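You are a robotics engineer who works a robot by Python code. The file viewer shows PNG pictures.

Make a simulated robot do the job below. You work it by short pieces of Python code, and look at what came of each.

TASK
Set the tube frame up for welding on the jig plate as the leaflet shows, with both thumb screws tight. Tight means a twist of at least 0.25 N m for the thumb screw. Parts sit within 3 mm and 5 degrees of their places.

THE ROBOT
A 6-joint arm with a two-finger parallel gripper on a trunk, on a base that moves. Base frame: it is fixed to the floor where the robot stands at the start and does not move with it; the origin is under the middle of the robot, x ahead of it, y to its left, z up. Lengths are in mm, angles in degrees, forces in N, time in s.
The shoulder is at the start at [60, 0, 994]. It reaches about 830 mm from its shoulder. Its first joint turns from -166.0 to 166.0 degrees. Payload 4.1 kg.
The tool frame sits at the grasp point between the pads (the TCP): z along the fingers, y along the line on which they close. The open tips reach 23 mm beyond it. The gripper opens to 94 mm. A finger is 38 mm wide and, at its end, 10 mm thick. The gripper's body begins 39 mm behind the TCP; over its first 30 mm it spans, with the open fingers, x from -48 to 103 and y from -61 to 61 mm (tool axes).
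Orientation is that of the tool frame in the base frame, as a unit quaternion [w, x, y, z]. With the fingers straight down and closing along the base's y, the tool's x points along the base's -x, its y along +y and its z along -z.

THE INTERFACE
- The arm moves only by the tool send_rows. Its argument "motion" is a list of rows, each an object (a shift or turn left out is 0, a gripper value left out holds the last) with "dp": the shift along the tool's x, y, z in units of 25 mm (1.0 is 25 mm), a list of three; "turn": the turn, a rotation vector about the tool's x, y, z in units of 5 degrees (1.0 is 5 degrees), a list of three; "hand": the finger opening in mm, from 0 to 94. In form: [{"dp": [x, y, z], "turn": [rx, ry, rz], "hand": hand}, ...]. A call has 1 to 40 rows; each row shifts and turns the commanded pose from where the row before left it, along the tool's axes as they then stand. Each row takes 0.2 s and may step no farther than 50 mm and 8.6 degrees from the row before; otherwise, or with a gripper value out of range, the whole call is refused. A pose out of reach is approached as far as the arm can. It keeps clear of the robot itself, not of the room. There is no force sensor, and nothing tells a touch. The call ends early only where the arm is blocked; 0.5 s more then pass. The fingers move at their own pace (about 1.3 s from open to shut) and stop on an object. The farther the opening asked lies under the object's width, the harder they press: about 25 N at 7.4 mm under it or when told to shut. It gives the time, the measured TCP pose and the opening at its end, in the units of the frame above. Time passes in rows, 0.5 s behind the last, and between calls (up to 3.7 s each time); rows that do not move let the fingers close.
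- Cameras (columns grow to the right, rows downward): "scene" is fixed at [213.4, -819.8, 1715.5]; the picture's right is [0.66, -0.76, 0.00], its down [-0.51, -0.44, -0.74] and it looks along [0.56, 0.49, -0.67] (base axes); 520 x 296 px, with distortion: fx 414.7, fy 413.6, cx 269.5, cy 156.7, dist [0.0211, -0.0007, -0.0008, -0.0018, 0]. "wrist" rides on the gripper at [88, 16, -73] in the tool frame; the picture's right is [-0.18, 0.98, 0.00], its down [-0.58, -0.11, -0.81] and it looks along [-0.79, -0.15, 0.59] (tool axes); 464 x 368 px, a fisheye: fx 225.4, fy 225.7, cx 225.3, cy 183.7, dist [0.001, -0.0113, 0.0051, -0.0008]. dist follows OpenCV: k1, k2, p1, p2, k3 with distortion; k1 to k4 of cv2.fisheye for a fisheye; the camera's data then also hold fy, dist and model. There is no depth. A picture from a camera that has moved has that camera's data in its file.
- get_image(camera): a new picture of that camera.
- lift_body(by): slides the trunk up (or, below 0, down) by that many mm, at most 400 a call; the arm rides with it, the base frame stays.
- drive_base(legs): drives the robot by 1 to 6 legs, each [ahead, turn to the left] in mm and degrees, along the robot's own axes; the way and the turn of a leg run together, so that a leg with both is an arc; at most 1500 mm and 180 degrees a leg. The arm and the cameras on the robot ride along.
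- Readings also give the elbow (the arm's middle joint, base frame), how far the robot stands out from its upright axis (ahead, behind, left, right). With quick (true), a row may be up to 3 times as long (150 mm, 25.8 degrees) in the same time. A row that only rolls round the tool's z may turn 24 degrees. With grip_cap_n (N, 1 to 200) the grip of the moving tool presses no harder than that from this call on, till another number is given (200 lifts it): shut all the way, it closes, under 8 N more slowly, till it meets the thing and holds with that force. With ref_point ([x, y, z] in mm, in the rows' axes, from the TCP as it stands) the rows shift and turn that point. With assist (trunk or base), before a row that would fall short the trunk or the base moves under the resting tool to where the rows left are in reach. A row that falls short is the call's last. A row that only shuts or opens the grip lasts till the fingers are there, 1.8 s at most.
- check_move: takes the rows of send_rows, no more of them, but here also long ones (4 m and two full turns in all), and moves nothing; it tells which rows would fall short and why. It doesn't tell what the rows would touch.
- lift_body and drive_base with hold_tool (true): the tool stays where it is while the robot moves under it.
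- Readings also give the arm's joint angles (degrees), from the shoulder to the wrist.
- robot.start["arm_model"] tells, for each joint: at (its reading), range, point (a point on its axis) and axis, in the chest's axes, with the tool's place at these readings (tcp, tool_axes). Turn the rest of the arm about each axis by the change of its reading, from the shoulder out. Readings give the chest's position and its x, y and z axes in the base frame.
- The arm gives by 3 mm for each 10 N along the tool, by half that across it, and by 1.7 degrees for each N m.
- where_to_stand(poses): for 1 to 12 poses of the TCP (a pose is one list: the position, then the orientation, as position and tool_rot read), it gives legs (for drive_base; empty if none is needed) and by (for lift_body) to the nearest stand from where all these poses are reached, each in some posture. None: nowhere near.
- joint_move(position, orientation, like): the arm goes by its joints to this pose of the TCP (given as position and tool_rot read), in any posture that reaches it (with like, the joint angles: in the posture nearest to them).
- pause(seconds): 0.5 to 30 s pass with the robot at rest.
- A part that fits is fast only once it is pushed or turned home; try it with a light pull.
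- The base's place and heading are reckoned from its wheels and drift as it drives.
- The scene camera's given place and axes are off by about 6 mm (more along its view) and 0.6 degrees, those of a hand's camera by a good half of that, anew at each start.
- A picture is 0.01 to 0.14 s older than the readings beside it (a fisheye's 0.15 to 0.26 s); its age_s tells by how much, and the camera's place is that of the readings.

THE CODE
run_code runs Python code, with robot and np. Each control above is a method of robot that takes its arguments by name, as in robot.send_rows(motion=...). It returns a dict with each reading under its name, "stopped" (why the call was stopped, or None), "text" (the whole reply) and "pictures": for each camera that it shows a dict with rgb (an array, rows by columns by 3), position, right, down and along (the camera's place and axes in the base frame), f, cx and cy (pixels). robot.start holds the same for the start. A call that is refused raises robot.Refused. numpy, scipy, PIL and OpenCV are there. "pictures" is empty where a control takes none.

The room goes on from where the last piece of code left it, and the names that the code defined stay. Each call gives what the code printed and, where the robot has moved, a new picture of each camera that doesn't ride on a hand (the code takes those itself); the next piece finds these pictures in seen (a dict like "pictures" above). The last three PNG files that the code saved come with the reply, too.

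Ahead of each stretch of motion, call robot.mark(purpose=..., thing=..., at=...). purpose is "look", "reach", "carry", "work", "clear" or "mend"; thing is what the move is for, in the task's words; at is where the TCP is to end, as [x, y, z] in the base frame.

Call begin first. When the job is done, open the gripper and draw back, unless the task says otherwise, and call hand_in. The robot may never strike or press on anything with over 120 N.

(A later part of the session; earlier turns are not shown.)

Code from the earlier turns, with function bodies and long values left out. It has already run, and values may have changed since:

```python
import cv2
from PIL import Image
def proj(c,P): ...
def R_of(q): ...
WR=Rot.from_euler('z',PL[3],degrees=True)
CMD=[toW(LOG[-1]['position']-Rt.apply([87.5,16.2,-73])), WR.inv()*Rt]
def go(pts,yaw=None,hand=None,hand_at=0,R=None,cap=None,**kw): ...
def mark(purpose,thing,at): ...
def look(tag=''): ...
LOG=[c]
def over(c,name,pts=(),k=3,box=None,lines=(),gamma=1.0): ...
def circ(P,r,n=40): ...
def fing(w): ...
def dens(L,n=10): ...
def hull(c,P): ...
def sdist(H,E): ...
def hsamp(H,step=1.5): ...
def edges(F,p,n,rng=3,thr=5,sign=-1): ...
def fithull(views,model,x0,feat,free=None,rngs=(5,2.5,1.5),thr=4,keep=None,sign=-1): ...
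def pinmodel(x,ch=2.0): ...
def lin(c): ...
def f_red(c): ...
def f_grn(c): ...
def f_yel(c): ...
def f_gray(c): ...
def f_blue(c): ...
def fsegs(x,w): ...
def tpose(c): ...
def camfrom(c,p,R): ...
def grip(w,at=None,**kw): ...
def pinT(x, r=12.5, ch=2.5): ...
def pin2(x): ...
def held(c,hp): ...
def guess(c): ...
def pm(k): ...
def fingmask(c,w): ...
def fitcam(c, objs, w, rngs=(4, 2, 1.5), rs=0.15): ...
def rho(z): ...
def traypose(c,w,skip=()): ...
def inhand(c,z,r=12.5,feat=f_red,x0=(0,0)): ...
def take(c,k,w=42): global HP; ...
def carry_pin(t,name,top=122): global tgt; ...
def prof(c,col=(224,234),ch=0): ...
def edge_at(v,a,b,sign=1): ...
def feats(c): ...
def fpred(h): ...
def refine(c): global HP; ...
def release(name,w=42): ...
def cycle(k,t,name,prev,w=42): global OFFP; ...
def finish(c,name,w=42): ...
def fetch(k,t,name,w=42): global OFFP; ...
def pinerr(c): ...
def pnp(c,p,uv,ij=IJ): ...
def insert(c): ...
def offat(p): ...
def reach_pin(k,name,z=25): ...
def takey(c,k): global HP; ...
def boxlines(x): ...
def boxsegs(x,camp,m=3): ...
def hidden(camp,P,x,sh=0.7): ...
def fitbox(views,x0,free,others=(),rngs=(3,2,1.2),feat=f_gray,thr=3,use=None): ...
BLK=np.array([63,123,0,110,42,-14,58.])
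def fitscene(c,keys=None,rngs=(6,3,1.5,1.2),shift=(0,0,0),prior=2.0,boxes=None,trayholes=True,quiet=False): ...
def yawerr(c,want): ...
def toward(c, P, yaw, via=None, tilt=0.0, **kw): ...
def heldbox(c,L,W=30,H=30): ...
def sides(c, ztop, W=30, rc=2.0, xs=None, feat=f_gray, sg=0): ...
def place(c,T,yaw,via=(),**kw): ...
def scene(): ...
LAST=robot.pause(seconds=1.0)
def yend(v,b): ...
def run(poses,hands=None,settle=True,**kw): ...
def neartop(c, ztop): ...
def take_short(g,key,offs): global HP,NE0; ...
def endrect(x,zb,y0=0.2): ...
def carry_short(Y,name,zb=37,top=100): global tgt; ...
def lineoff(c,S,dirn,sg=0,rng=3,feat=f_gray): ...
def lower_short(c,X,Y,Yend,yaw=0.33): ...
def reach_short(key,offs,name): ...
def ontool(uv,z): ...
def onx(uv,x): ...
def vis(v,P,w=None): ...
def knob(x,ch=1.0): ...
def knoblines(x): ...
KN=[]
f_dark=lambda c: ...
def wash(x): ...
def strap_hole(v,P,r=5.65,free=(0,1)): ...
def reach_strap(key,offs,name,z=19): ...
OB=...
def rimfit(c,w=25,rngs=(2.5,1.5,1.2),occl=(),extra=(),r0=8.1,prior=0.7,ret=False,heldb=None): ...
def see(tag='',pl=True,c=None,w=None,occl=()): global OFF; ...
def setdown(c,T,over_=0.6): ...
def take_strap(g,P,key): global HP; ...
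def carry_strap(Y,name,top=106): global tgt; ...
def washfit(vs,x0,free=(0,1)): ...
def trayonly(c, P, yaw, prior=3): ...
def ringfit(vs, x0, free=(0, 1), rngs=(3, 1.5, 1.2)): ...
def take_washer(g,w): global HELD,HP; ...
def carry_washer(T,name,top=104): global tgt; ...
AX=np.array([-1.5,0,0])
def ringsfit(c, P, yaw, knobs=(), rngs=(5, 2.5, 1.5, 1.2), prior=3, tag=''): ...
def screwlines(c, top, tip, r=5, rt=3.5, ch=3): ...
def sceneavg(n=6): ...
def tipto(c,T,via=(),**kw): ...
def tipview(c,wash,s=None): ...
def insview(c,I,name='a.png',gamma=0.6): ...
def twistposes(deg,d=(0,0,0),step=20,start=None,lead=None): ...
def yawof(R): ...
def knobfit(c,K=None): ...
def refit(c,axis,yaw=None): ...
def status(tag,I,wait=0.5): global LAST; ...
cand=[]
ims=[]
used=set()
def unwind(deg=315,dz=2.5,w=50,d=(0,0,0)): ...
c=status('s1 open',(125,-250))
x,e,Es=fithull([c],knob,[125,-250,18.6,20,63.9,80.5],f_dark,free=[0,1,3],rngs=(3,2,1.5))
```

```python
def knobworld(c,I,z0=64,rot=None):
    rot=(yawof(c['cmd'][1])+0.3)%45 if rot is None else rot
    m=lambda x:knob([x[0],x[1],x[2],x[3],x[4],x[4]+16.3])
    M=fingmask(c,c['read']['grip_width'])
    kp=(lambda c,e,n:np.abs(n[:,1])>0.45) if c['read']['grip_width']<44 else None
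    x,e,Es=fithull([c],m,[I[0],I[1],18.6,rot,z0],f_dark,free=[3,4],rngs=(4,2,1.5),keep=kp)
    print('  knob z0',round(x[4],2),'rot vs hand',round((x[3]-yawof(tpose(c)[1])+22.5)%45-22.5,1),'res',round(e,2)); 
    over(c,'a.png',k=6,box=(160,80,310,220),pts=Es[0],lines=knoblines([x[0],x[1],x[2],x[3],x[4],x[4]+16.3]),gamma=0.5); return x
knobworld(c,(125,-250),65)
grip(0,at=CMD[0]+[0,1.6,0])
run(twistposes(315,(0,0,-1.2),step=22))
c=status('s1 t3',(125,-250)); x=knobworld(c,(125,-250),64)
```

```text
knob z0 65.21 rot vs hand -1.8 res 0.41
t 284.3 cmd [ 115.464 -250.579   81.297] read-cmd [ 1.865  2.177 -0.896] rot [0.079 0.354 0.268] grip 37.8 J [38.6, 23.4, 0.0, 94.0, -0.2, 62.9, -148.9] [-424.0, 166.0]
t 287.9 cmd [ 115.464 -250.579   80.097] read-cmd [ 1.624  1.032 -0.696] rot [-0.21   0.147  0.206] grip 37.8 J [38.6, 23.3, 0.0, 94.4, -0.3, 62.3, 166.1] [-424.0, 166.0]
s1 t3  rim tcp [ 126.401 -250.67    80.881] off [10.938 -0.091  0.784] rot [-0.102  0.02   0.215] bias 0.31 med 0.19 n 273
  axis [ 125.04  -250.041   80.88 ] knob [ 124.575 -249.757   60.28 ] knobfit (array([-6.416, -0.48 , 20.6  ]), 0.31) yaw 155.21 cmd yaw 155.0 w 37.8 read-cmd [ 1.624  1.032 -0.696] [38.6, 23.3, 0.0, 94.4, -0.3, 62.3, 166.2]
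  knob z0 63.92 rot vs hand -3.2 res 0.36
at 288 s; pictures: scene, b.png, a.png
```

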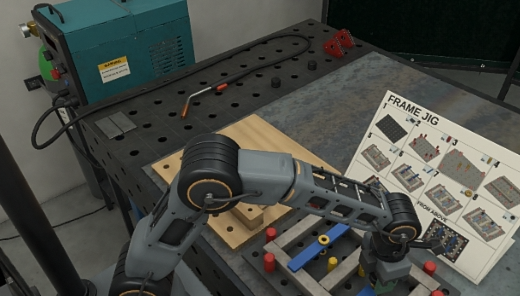

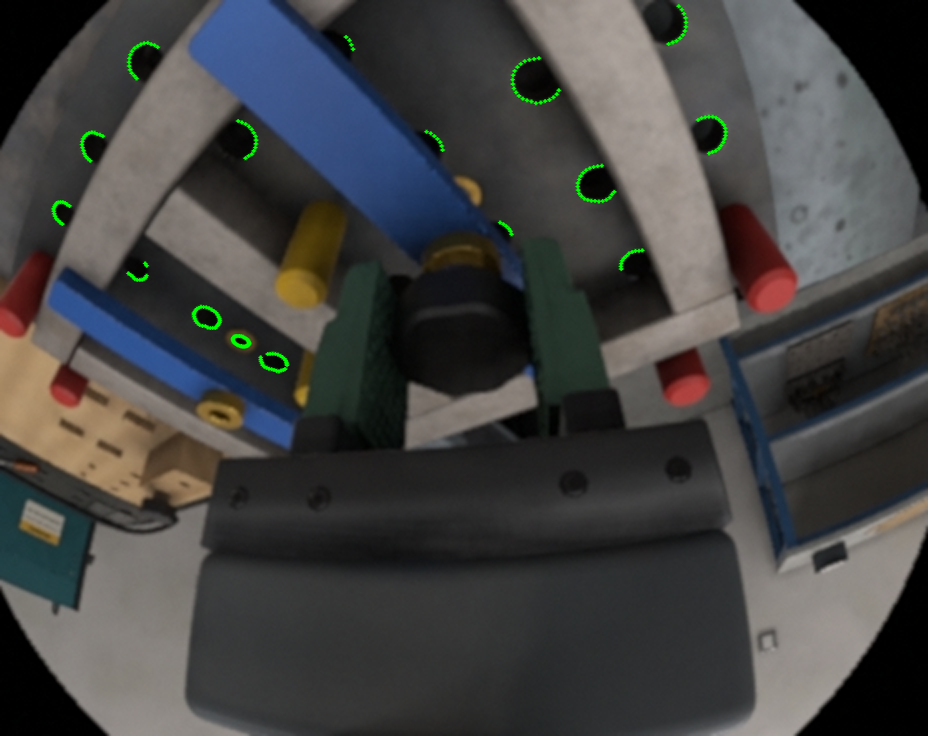

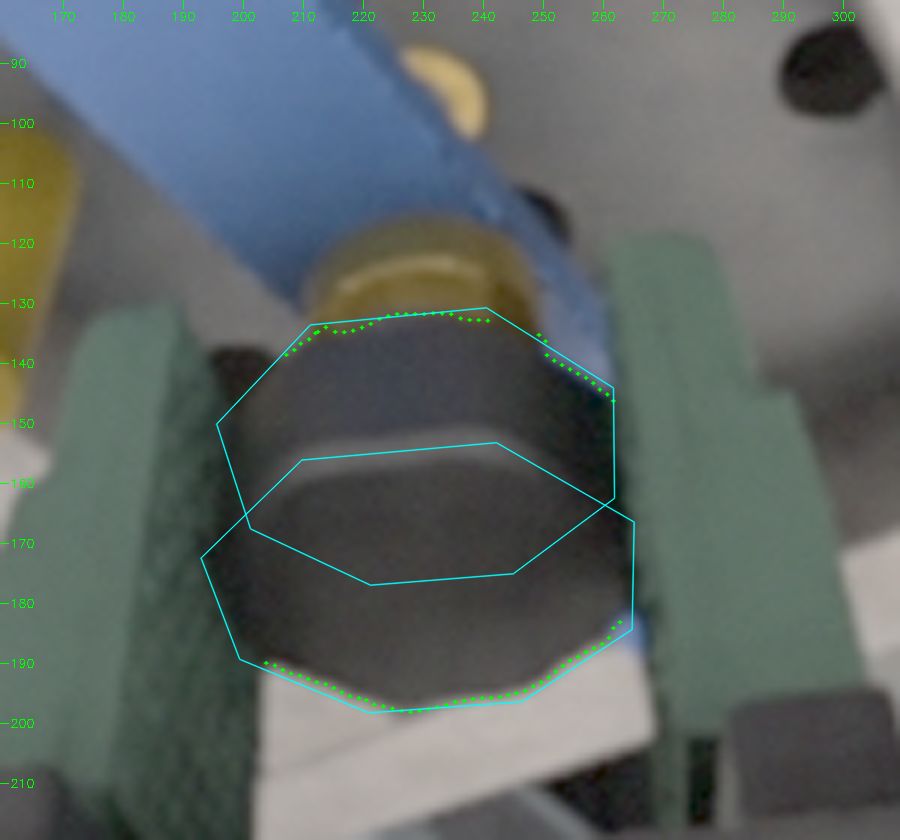

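```python
ims=[]
for i,kk in ((91,1),(48,1),(42,0),(44,1),(48,0),(41,0)):
    g_=guess(LOG[i]); k=KN[kk].copy(); k[2]=18.6; k[4]=42.3; k[5]=58.6
    m=lambda x:knob([x[0],x[1],18.6,k[3],x[2],x[2]+16.3])
    d=np.array([k[0],k[1],42])-g_['position']; u=np.array([-d[1],d[0],0]); u/=np.linalg.norm(u)
    m2=lambda y:m(np.array([k[0],k[1],42.3])+y[0]*u+[0,0,y[1]])
    y,e,Es=fithull([g_],m2,[0,0],f_dark,rngs=(5,2.5,1.5),keep=lambda c,e,n:n[:,1]<0.3)
    Pk=np.array([k[0],k[1],42.3])+y[0]*u+[0,0,y[1]]; print(i,kk,y,e)
    q=proj(g_,Pk-[0,0,6])[0].round().astype(int); x0=min(max(q[0]-30,0),404); y0=min(max(q[1]-28,0),312)
    ims.append(over(g_,None,k=7,box=(x0,y0,x0+60,y0+56),gamma=0.55,pts=Es[0][::3],lines=[circ(Pk-[0,0,z],9) for z in (12,16)]))
Image.fromarray(np.vstack([np.hstack(ims[:3]),np.hstack(ims[3:6])])).save('a.png'); print(BLK)
```

```text
91 1 [-3.136 -0.662] 0.8473100106837378
48 1 [-1.531 -0.333] 0.11775362623288577
42 0 [0.972 1.633] 0.08943719045993026
44 1 [-2.29  -0.835] 0.3532806612115259
48 0 [-1.238 -0.044] 0.525243534831275
41 0 [-0.534  0.829] 0.145712561832522
[ 63. 123.   0. 110.  42. -14.  58.]
at 288 s; pictures: a.png
```

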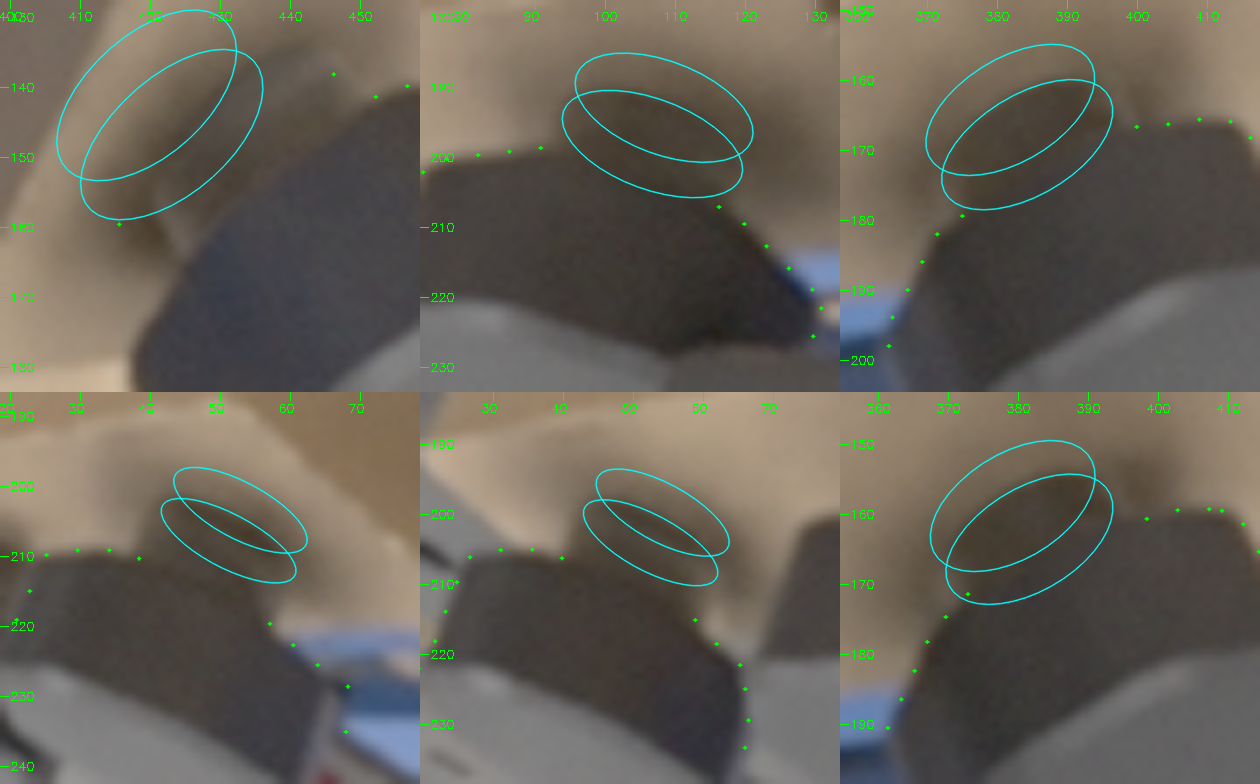

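```python
def restroke(back=315,fwd=315,w=50,step=22,dz=0,d=(0,0,0)):
    p=CMD[0]+[0,0,dz]; ps=([(p,CMD[1])] if dz else [])+[(p,CMD[1])]; hs=[None]*(len(ps)-1)+[w]
    tw=twistposes(-back,d,step=23.5,start=ps[-1]); ps+=tw; hs+=[None]*len(tw)
    ps+=[ps[-1],ps[-1]]; hs+=[None,0]
    tw=twistposes(fwd,(0,0,-1.5*fwd/360),step=step,start=ps[-1]); ps+=tw; hs+=[None]*len(tw)
    print(len(ps)); run(ps,hs)
restroke()
c=status('s1 t4',(125,-250)); x=knobworld(c,(125,-250),62.6)
```

```text
35
t 297.2 cmd [ 115.464 -250.579   78.784] read-cmd [ 1.596  1.937 -1.284] rot [-0.08   0.244  0.206] grip 38.4 J [38.6, 23.4, 0.0, 94.6, -0.2, 62.1, 166.2] [-424.0, 166.0]
s1 t4  rim tcp [ 125.464 -250.246   79.158] off [10.     0.332  0.373] rot [0.027 0.167 0.056] bias 0.31 med 0.18 n 283
  axis [ 124.104 -249.614   79.162] knob [ 123.587 -249.281   58.563] knobfit (array([-5.079,  0.212, 20.6  ]), 0.92) yaw 155.06 cmd yaw 155.0 w 38.4 read-cmd [ 1.596  1.937 -1.184] [38.6, 23.4, 0.0, 94.6, -0.2, 62.2, 166.3]
  knob z0 62.64 rot vs hand -1.2 res 0.38
at 298 s; pictures: scene, b.png, a.png
```

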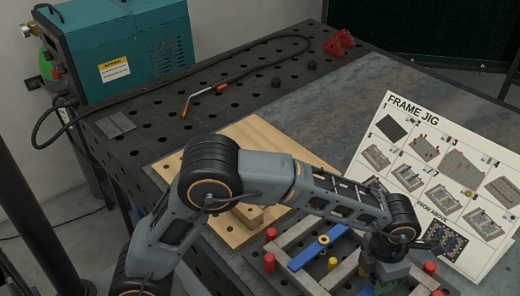

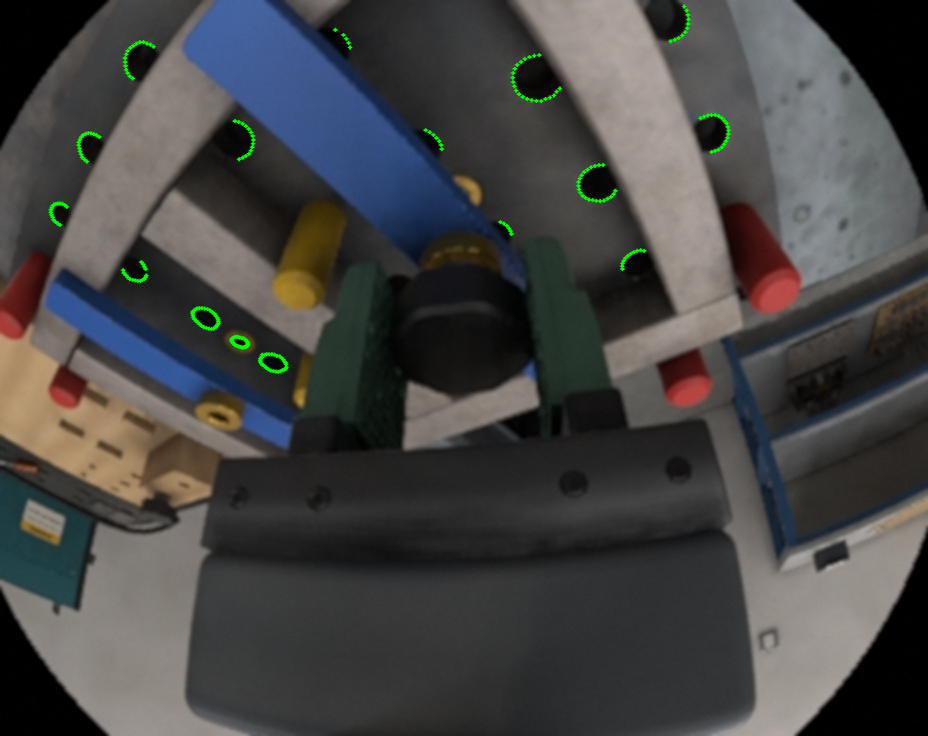

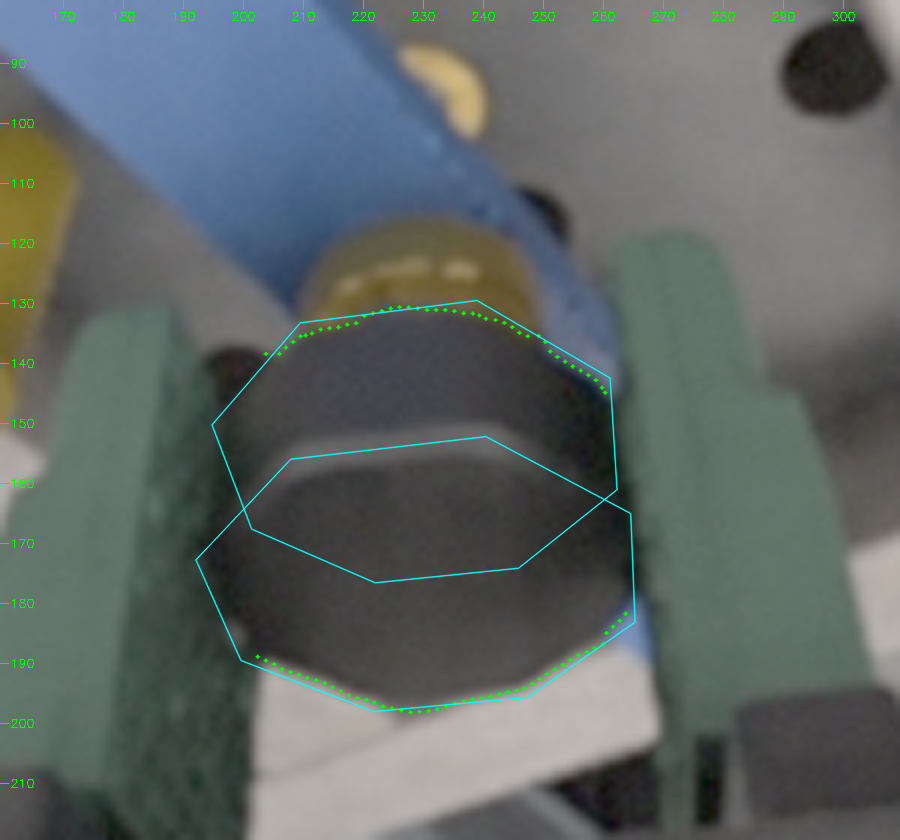

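```python
restroke(fwd=200,d=(0,0,1.0))
c=status('s1 t5',(125,-250)); x=knobworld(c,(125,-250),61.8)
```

```text
30
t 305.1 cmd [ 115.464 -250.579   78.951] read-cmd [ 1.227 -0.439 -0.05 ] rot [ 0.011 -0.162  0.062] grip 37.6 J [38.7, 23.4, 0.0, 94.3, 0.0, 62.2, 51.1] [-424.0, 166.0]
s1 t5  rim tcp [ 125.232 -249.798   80.373] off [9.768 0.781 1.422] rot [ 0.048  0.026 -0.036] bias 0.45 med 0.1 n 127
  axis [ 125.231 -251.298   80.371] knob [ 125.121 -251.831   59.771] knobfit (array([-2.163, -0.404, 20.6  ]), 0.21) yaw -90.04 cmd yaw -90.0 w 37.6 read-cmd [ 1.227 -0.439 -0.05 ] [38.7, 23.3, 0.0, 94.4, 0.0, 62.1, 51.1]
  knob z0 61.67 rot vs hand -3.0 res 0.23
at 306 s; pictures: scene, b.png, a.png
```

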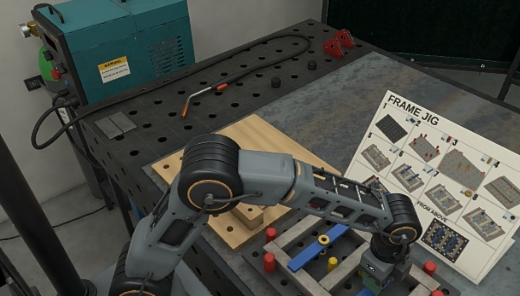

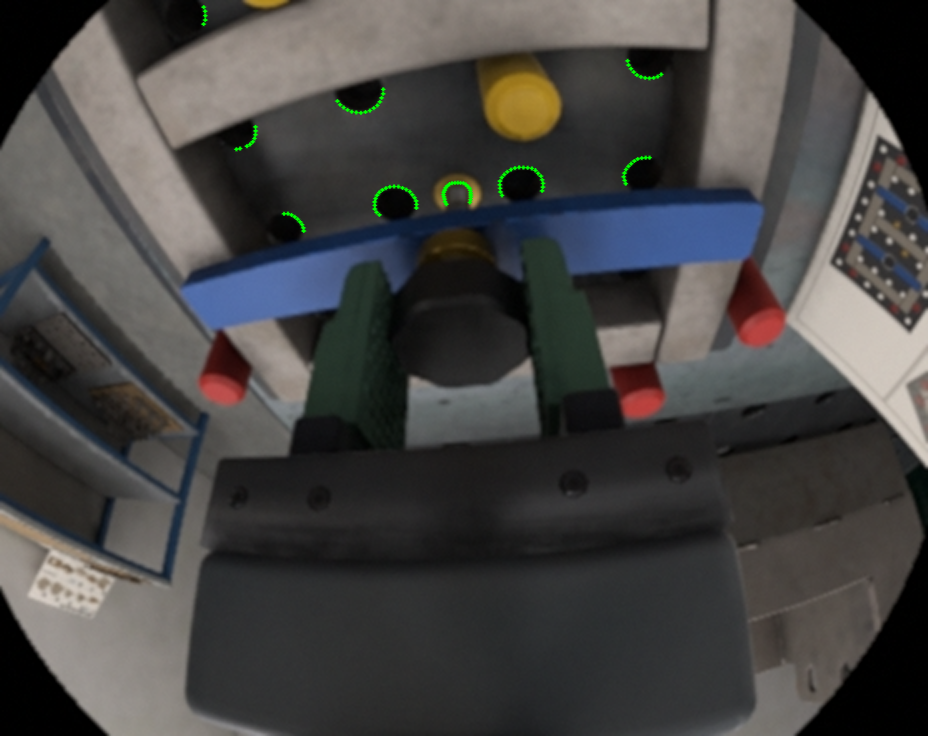

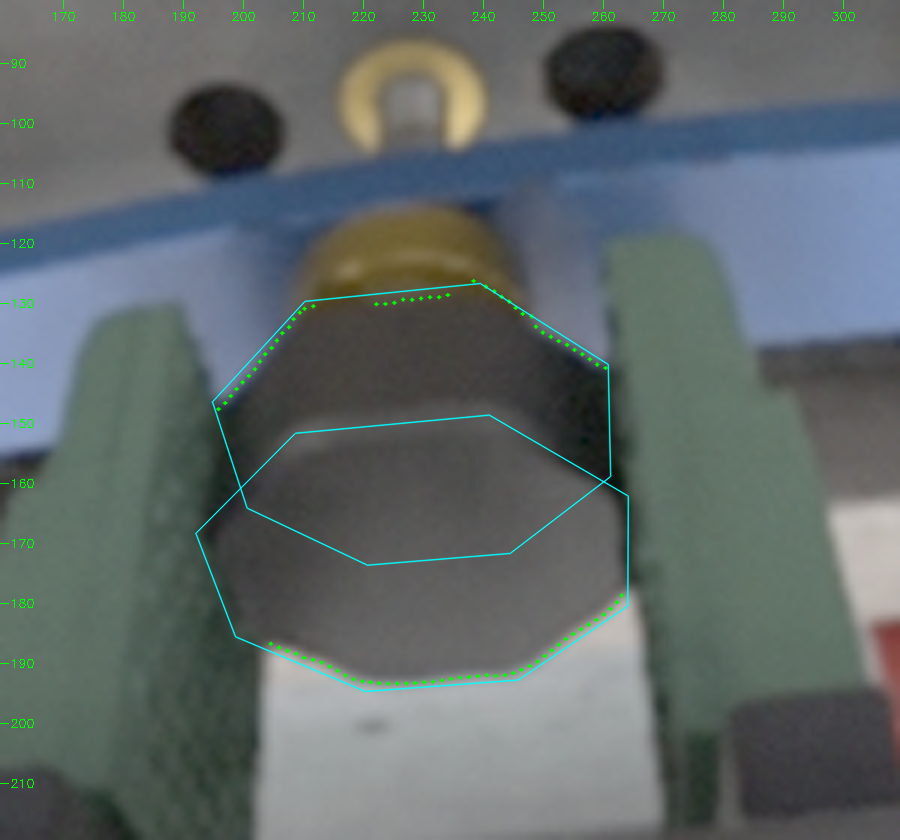

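```python
def lag(c): return (yawof(tpose(c)[1])-yawof(CMD[1])+180)%360-180
def readlag(): return (yawof(WR.inv()*R_of(LAST['tool_rot']))-yawof(CMD[1])+180)%360-180
def snug(I,steps,z0):
    global c,x
    for a in steps:
        run(twistposes(a,(0,0,-1.5*a/360),step=16),quiet=True); z0-=1.5*a/360
        c=status('snug',I); x=knobworld(c,I,z0); r=(x[3]-yawof(tpose(c)[1])+22.5)%45-22.5
        print('  == lag',round(lag(c),2),'read lag',round(readlag(),2),'slip',round(r,1),'w',LAST['grip_width'])
        if lag(c)>0.6 or readlag()>0.8 or abs(r+2)>5: break
snug((125,-250),[57,58],61.7)
```

```text
snug  rim tcp [ 125.27  -250.299   80.184] off [9.806 0.28  1.471] rot [ 0.073 -0.017  0.036] bias 0.23 med 0.11 n 184
  axis [ 124.012 -251.116   80.183] knob [ 123.502 -251.306   59.583] knobfit (array([-2.266, -0.312, 20.6  ]), 0.41) yaw -146.96 cmd yaw -147.0 w 37.6 read-cmd [ 2.274  0.72  -0.213] [38.7, 23.2, 0.0, 94.6, -0.2, 62.1, 108.1]
  knob z0 61.93 rot vs hand -6.7 res 0.61
  == lag 0.04 read lag 0.05 slip -6.7 w 37.6
snug  rim tcp [ 125.242 -250.16    79.949] off [9.778 0.419 1.477] rot [0.065 0.196 0.007] bias 0.37 med 0.18 n 259
  axis [ 123.883 -249.526   79.955] knob [ 123.356 -249.18    59.357] knobfit (array([-2.356, -0.075, 20.6  ]), 0.46) yaw 155.01 cmd yaw 155.0 w 37.6 read-cmd [ 1.328  2.404 -0.371] [38.6, 23.3, 0.0, 94.5, -0.2, 62.4, 166.3]
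  knob z0 61.55 rot vs hand 0.3 res 0.45
  == lag 0.01 read lag -0.01 slip 0.3 w 37.6
at 310 s; pictures: scene, b.png, a.png
```

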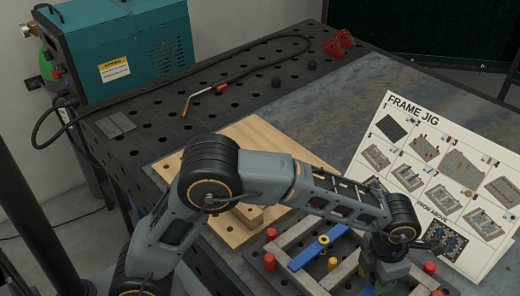

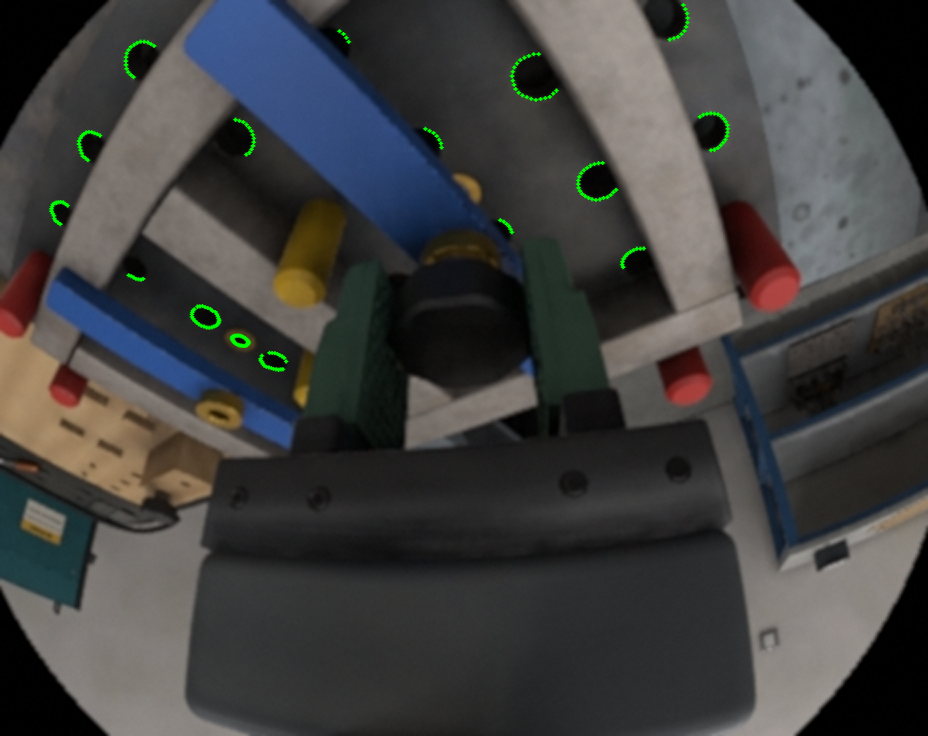

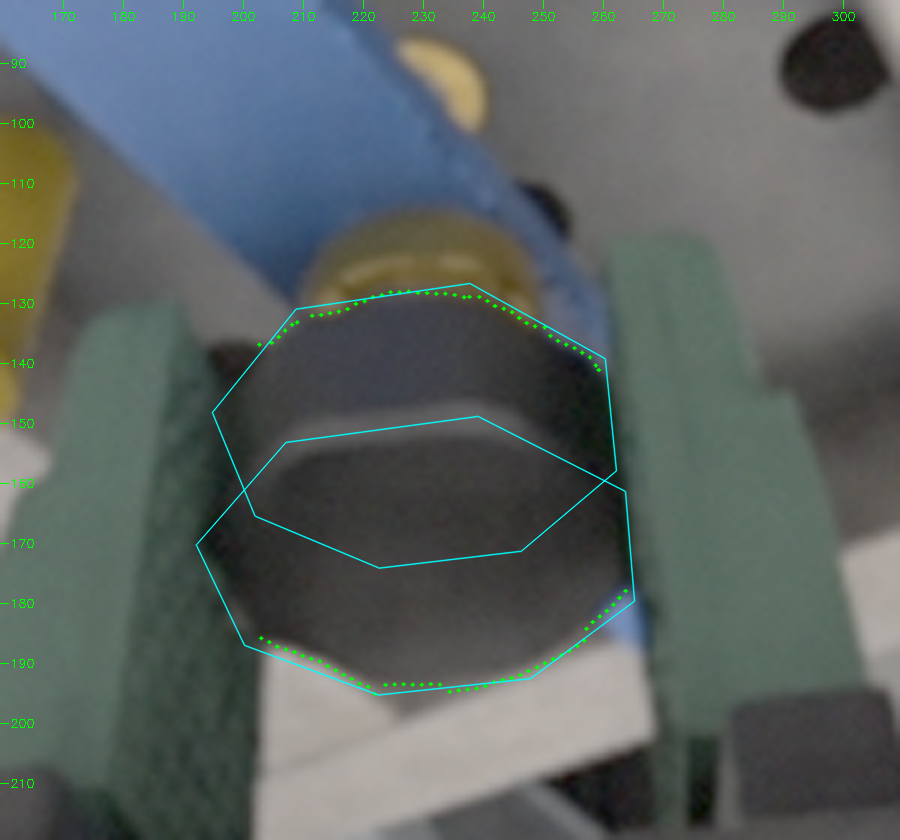

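```python
restroke(fwd=60,step=16)
c=status('s1 t6',(125,-250)); x=knobworld(c,(125,-250),61.1); print('lag',lag(c),readlag())
if lag(c)<0.6 and readlag()<0.8: snug((125,-250),[45,45,45],61.1)
```

```text
25
t 316.2 cmd [ 115.464 -250.579   78.222] read-cmd [ 2.756  2.304 -0.921] rot [ 0.211 -0.145  0.287] grip 38.5 J [38.7, 23.4, 0.0, 94.5, 0.2, 62.2, -89.2] [-424.0, 166.0]
s1 t6  rim tcp [ 124.192 -250.916   79.222] off [ 8.728 -0.338  1.   ] rot [ 0.185 -0.045  0.297] bias 0.4 med 0.16 n 201
  axis [ 125.15  -249.762   79.227] knob [ 125.595 -249.337   58.628] knobfit (array([-3.638, -0.349, 20.6  ]), 0.54) yaw 50.3 cmd yaw 50.0 w 38.5 read-cmd [ 2.756  2.304 -0.921] [38.7, 23.4, 0.0, 94.4, 0.2, 62.2, -89.2]
  knob z0 61.08 rot vs hand -2.1 res 0.31
lag 0.2965017034321704 0.28743121365141633
snug  rim tcp [ 123.419 -249.83    79.753] off [7.955 0.749 1.719] rot [-0.202 -0.069  0.339] bias 0.29 med 0.18 n 140
  axis [ 124.912 -249.69    79.755] knob [ 125.494 -249.811   59.156] knobfit (array([-3.426, -0.496, 20.6  ]), 0.52) yaw 5.34 cmd yaw 5.0 w 38.5 read-cmd [ 2.883  2.12  -0.934] [38.6, 23.4, 0.0, 94.5, 0.1, 62.0, -44.4]
  knob z0 61.31 rot vs hand -2.6 res 0.25
  == lag 0.34 read lag 0.57 slip -2.6 w 38.5
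snug  rim tcp [ 124.328 -249.136   78.644] off [8.864 1.443 0.798] rot [-0.054  0.108  0.469] bias 0.38 med 0.12 n 122
  axis [ 125.485 -250.091   78.643] knob [ 125.807 -250.538   58.043] knobfit (array([-3.727, -0.738, 20.6  ]), 0.47) yaw -39.53 cmd yaw -40.0 w 38.5 read-cmd [ 2.826  1.809 -0.946] [38.7, 23.4, 0.0, 94.6, 0.0, 62.0, 0.6]
  knob z0 60.49 rot vs hand -5.3 res 0.24
  == lag 0.47 read lag 0.55 slip -5.3 w 38.5
snug  rim tcp [ 125.154 -247.845   78.814] off [9.69  2.733 1.155] rot [0.028 0.311 0.941] bias 0.48 med 0.15 n 114
  axis [ 125.309 -249.337   78.812] knob [ 125.154 -249.885   58.213] knobfit (array([-1.247,  2.424, 20.6  ]), 0.67) yaw -84.06 cmd yaw -85.0 w 38.6 read-cmd [ 2.445  2.36  -0.859] [38.6, 23.5, 0.0, 94.5, 0.0, 62.1, 45.0]
  knob z0 60.45 rot vs hand -1.3 res 0.26
  == lag 0.94 read lag 1.31 slip -1.3 w 38.6
at 322 s; pictures: scene, b.png, a.png
```

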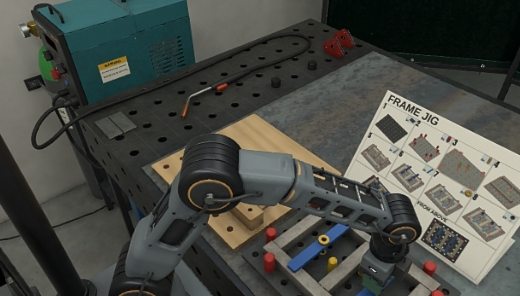

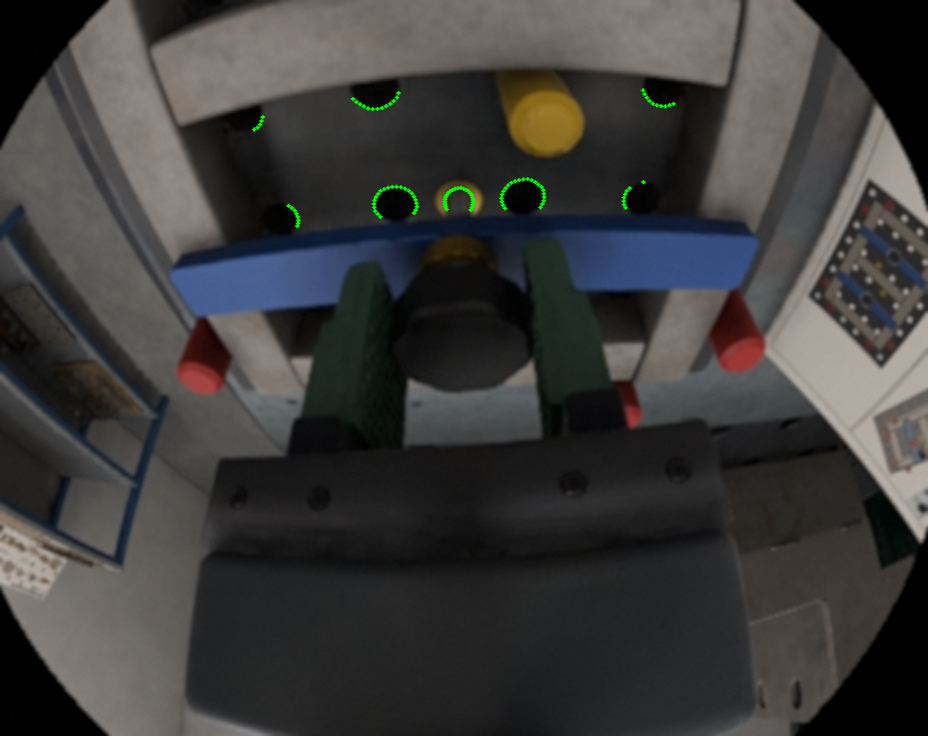

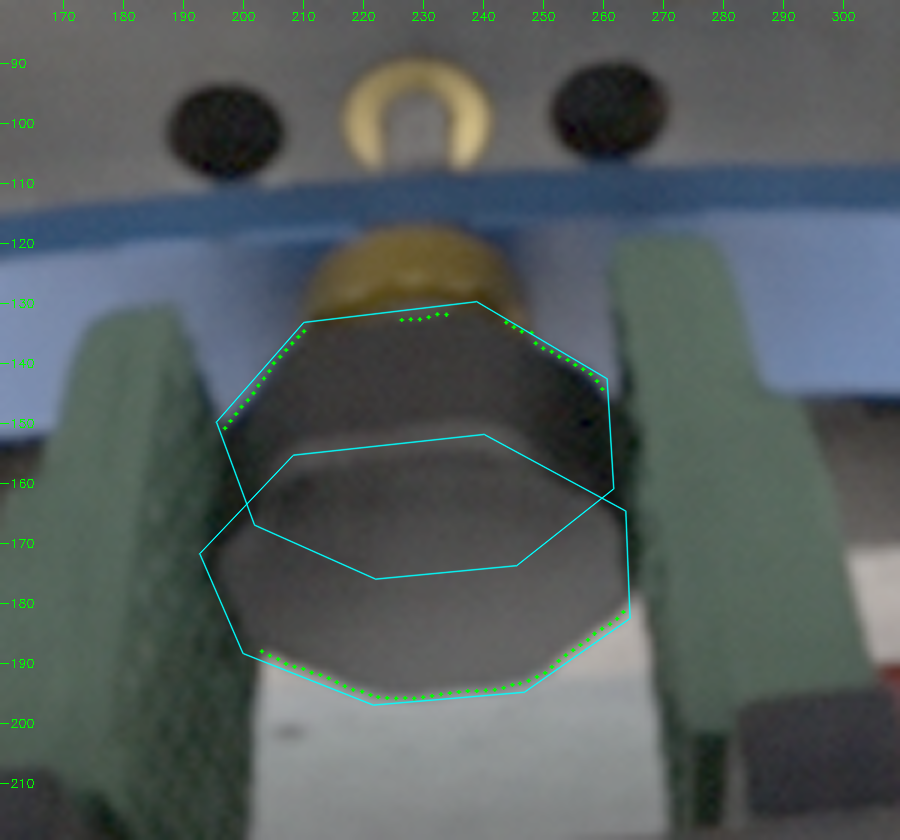

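```python
run(twistposes(12,(0,0,0),step=5),quiet=True)
c=status('snug',(125,-250)); x=knobworld(c,(125,-250),60.45); print('lag',lag(c),readlag(),LAST['grip_width'], 'knob yaw',x[3])
```

```text
snug  rim tcp [ 125.495 -247.274   78.896] off [10.031  3.304  1.237] rot [0.236 0.224 0.617] bias 0.47 med 0.09 n 137
  axis [ 125.328 -248.765   78.891] knob [ 125.087 -249.216   58.29 ] knobfit (array([-4.319, -0.188, 20.6  ]), 0.78) yaw -96.38 cmd yaw -97.0 w 37.9 read-cmd [ 2.728  2.502 -0.259] [38.6, 23.5, 0.0, 94.4, 0.2, 62.4, 57.5]
  knob z0 60.3 rot vs hand 11.7 res 0.24
lag 0.6160708302953708 0.5474857531326052 37.9 knob yaw 50.28118092398725
at 324 s; pictures: scene, b.png, a.png
```

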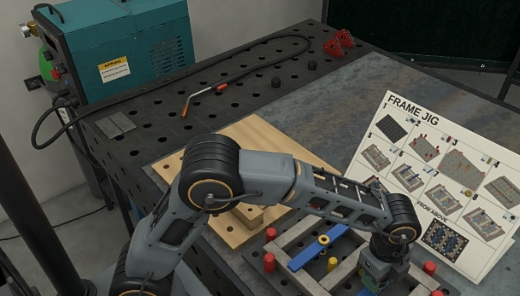

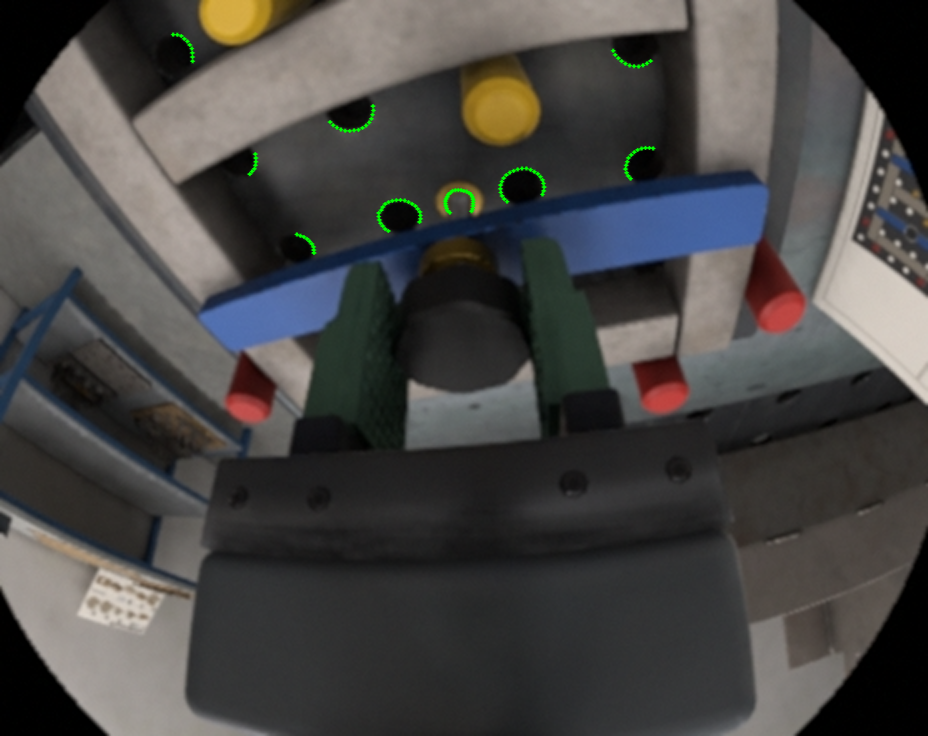

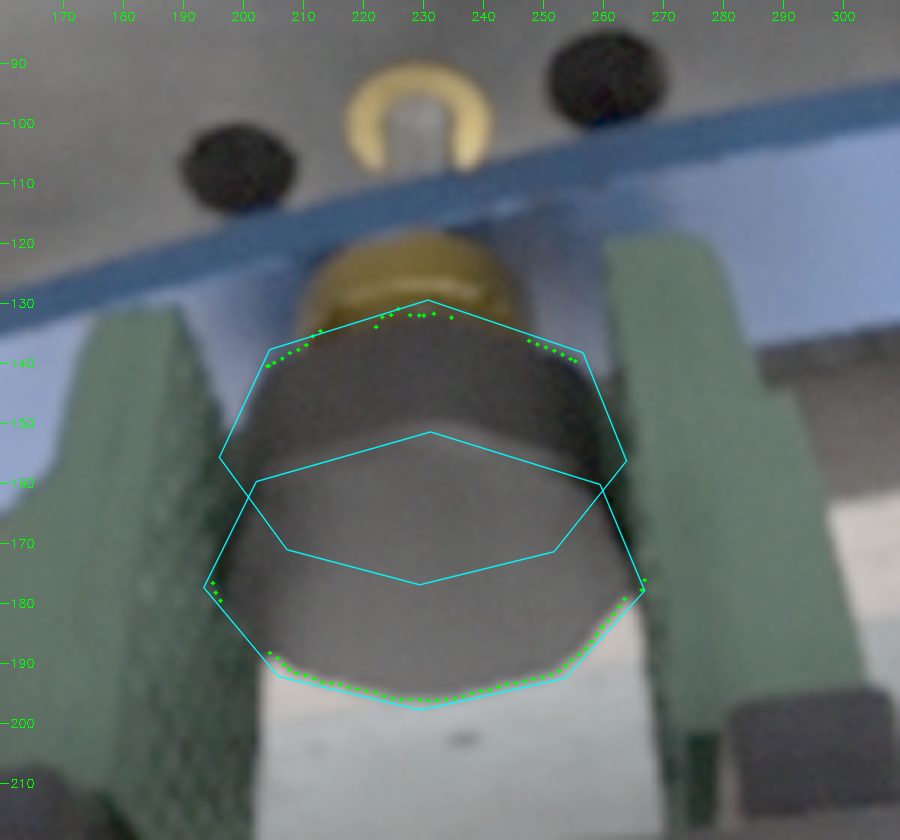

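```python
def knobyaw(c,I,z0):
    best=None
    for r0 in (0,11,22,34):
        m=lambda x:knob([x[0],x[1],x[2],x[3],x[4],x[4]+16.3])
        x,e,Es=fithull([c],m,[I[0],I[1],18.6,r0,z0],f_dark,free=[3,4],rngs=(3,2,1.5),keep=lambda c,e,n:np.abs(n[:,1])>0.45)
        if best is None or e<best[1]: best=(x,e,Es)
    x,e,Es=best; over(c,'a.png',k=6,box=(160,80,310,220),pts=Es[0],lines=knoblines([x[0],x[1],x[2],x[3],x[4],x[4]+16.3]),gamma=0.5)
    return round(x[3]%45,1),round(x[4],2),round(e,2)
def feel(I,steps,z0):
    global c,LAST
    for a in steps:
        run(twistposes(a,(0,0,0),step=4),quiet=True,grip_cap_n=200); r0=readlag(); LAST=robot.pause(seconds=0.5)
        c=see('feel'); print('  == cmd',round(yawof(CMD[1]),1),'lag',round(lag(c),2),'read lag',round(r0,2),round(readlag(),2),'w',LAST['grip_width'],'knob',knobyaw(c,I,z0),LAST['joint angles'])
feel((125,-250),[5,4,4],60.4)
```

```text
feel  rim tcp [ 125.82  -247.383   78.897] off [10.356  3.195  1.237] rot [0.197 0.302 1.107] bias 0.5 med 0.17 n 126
  == cmd -102.0 lag 1.11 read lag 1.7 1.12 w 37.5 knob (np.float64(4.0), np.float64(60.09), 0.2) [38.7, 23.5, 0.0, 94.4, 0.3, 62.4, 61.7]
feel  rim tcp [ 125.962 -247.518   78.966] off [10.498  3.06   1.307] rot [0.096 0.385 1.164] bias 0.51 med 0.15 n 120
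  == cmd -106.0 lag 1.16 read lag 1.66 1.41 w 37.5 knob (np.float64(0.6), np.float64(60.16), 0.26) [38.6, 23.5, 0.0, 94.4, 0.1, 62.4, 65.9]
feel  rim tcp [ 126.093 -247.479   79.121] off [10.629  3.1    1.461] rot [0.091 0.335 1.18 ] bias 0.46 med 0.16 n 115
  == cmd -110.0 lag 1.18 read lag 1.69 1.33 w 37.8 knob (np.float64(42.2), np.float64(60.12), 0.18) [38.7, 23.5, 0.0, 94.4, 0.2, 62.4, 69.7]
at 328 s; pictures: scene, a.png
```

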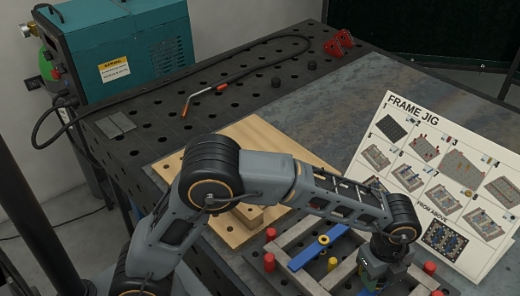

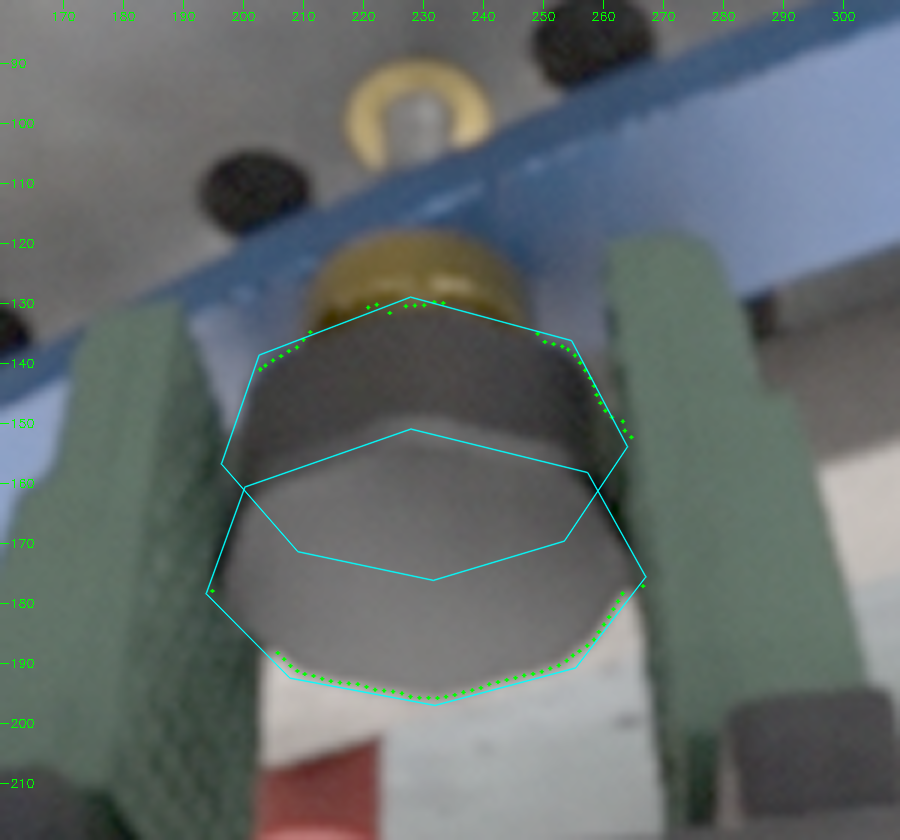

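```python
feel((125,-250),[7],60.2)
```

```text
feel  rim tcp [ 126.701 -246.914   79.571] off [11.237  3.665  1.912] rot [0.098 0.33  1.26 ] bias 0.43 med 0.17 n 116
  == cmd -117.0 lag 1.26 read lag 1.71 1.55 w 38.4 knob (np.float64(39.8), np.float64(60.32), 0.2) [38.6, 23.5, 0.0, 94.3, 0.3, 62.5, 76.7]
at 330 s; pictures: scene, a.png
```

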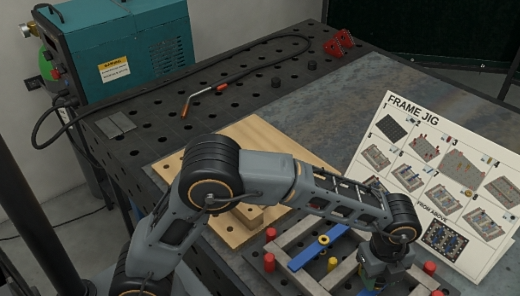

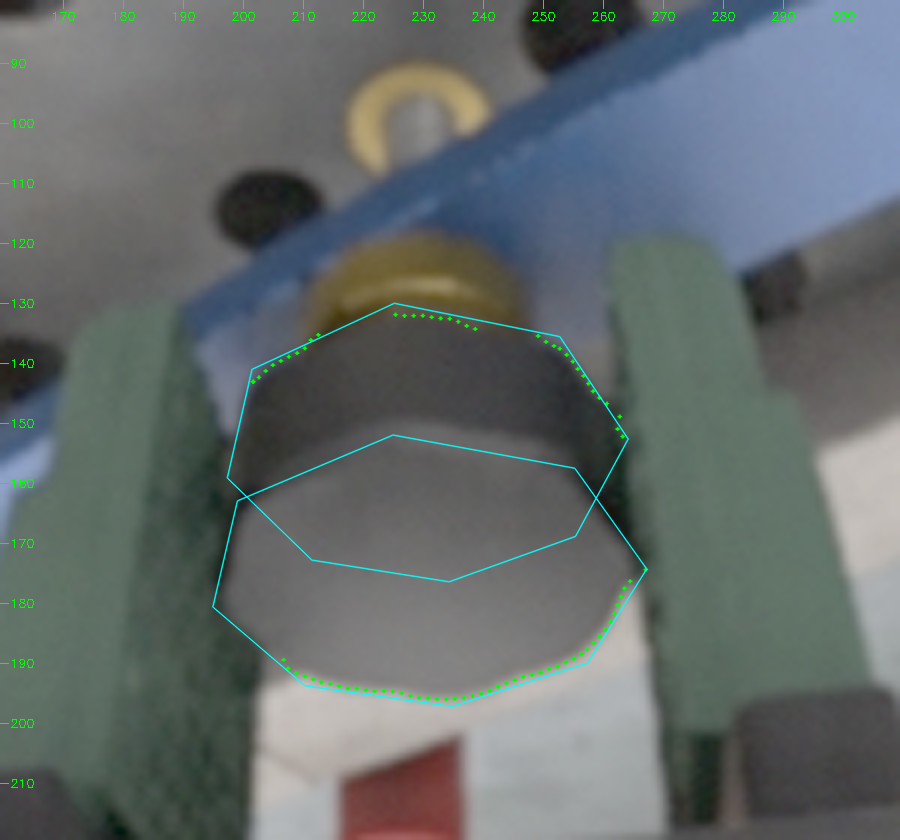

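```python
release('first thumb screw',54); LAST=robot.pause(seconds=0.5)
c=see('s1 free'); print('free lag',round(lag(c),2),round(readlag(),2),LAST['grip_width'],knobyaw(c,(125,-250),60.3),held(c,AX)); S1F=c
over(c,'b.png',k=2,gamma=0.8)
```

```text
s1 free  rim tcp [ 126.658 -247.136   78.979] off [11.194  3.443  1.32 ] rot [0.082 0.141 0.405] bias 0.49 med 0.11 n 112
free lag 0.4 0.37 54.3 (np.float64(41.8), np.float64(60.23), 0.16) [ 125.987 -248.477   78.979]
at 332 s; pictures: scene, a.png, b.png
```

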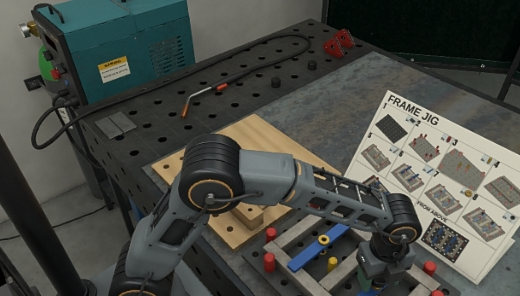

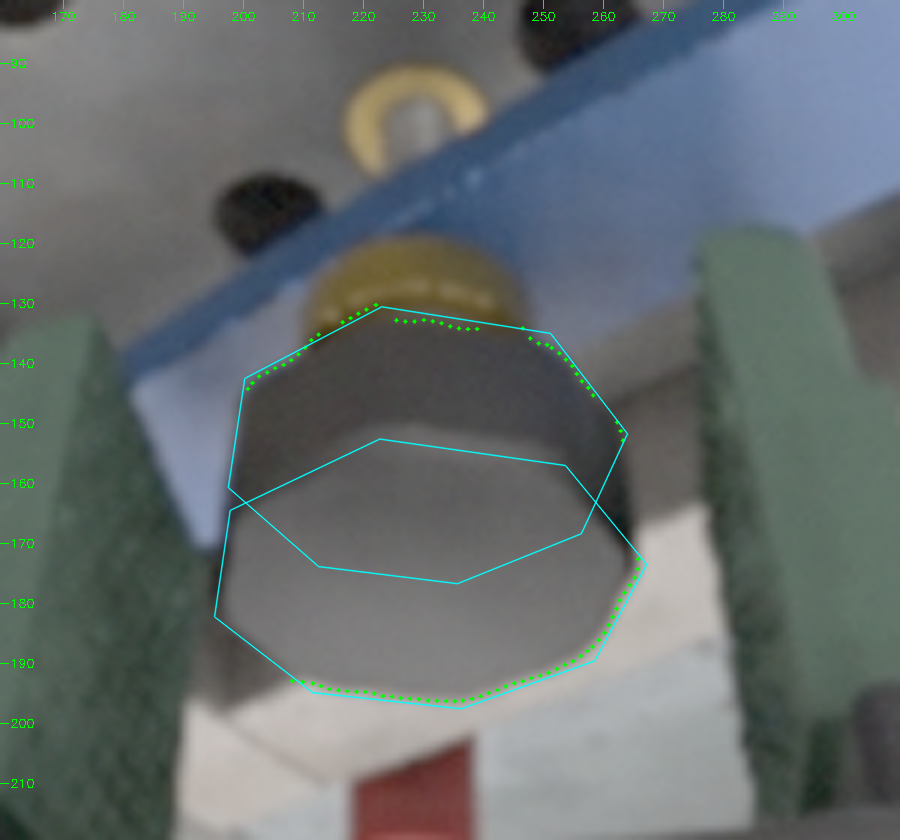

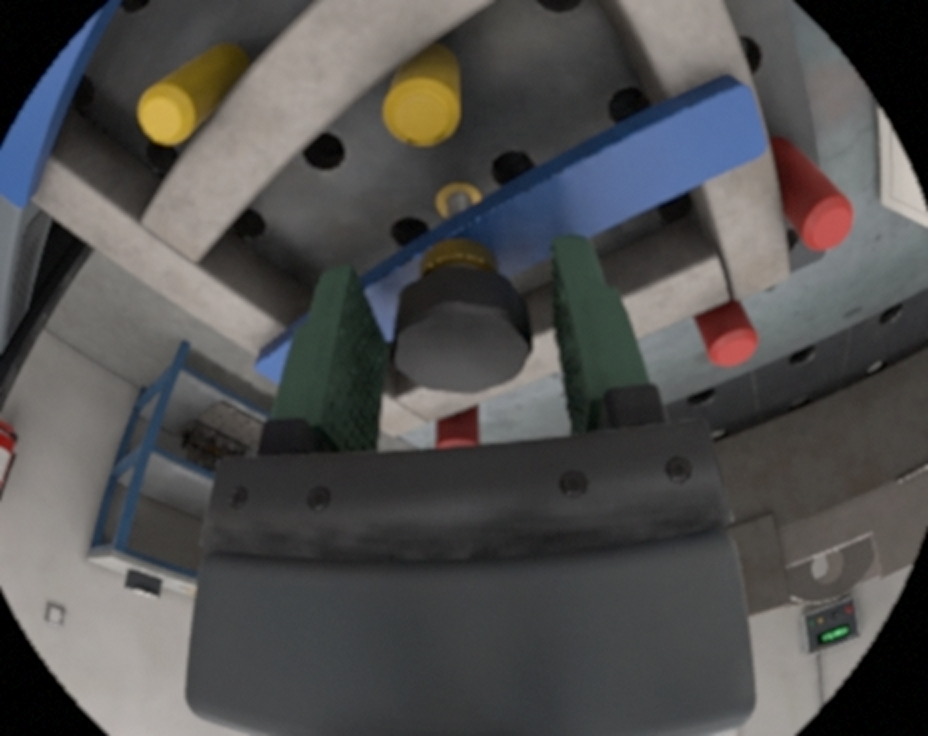

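```python
HELD=None; AX=np.array([-1.2,0,0])
OB.append(np.array([125,-250,0,38,38,58,77.]))
k=np.array([62.9,155.8,18.6,44.2,42.3,58.6]); K2=k
mark('reach','second thumb screw',(k[0],k[1],62))
a=CMD[0].copy(); a[2]=128; b=np.array([54,153.5,95.5]); b2=b.copy(); b2[2]=122
go([a,b2,b],yaw=0,vmax=40,acc=10,vend=7,rnd=25,tspan=(0.14,0.95))
LAST=robot.pause(seconds=0.5)
c=see('s2 hover',pl=False); S2H=c
g=ringsfit(c,(61.7,155.8,98),0); g0=g
x,e,Es=fithull([g],knob,K2,f_dark,free=[0,1,3],rngs=(4,2,1.5)); print(x,e)
over(g,'a.png',k=3,pts=g['e'],lines=knoblines(x),gamma=0.7)
```

```text
t 336.1 cmd [ 54.  153.5  95.5] read-cmd [-0.148  2.793  0.301] rot [0.098 0.237 0.522] grip 54.3 J [-19.9, -3.1, 0.0, 125.4, 0.2, 57.9, 19.2] [-424.0, 166.0]
 tcp [ 61.193 156.748  98.77 ] off [7.193 3.248 3.27 ] rot [0.044 0.291 0.393] med 0.15 n 354 []
[ 62.862 156.108  18.6    45.465  42.3    58.6  ] 0.20814405066698694
at 337 s; pictures: scene, a.png
```

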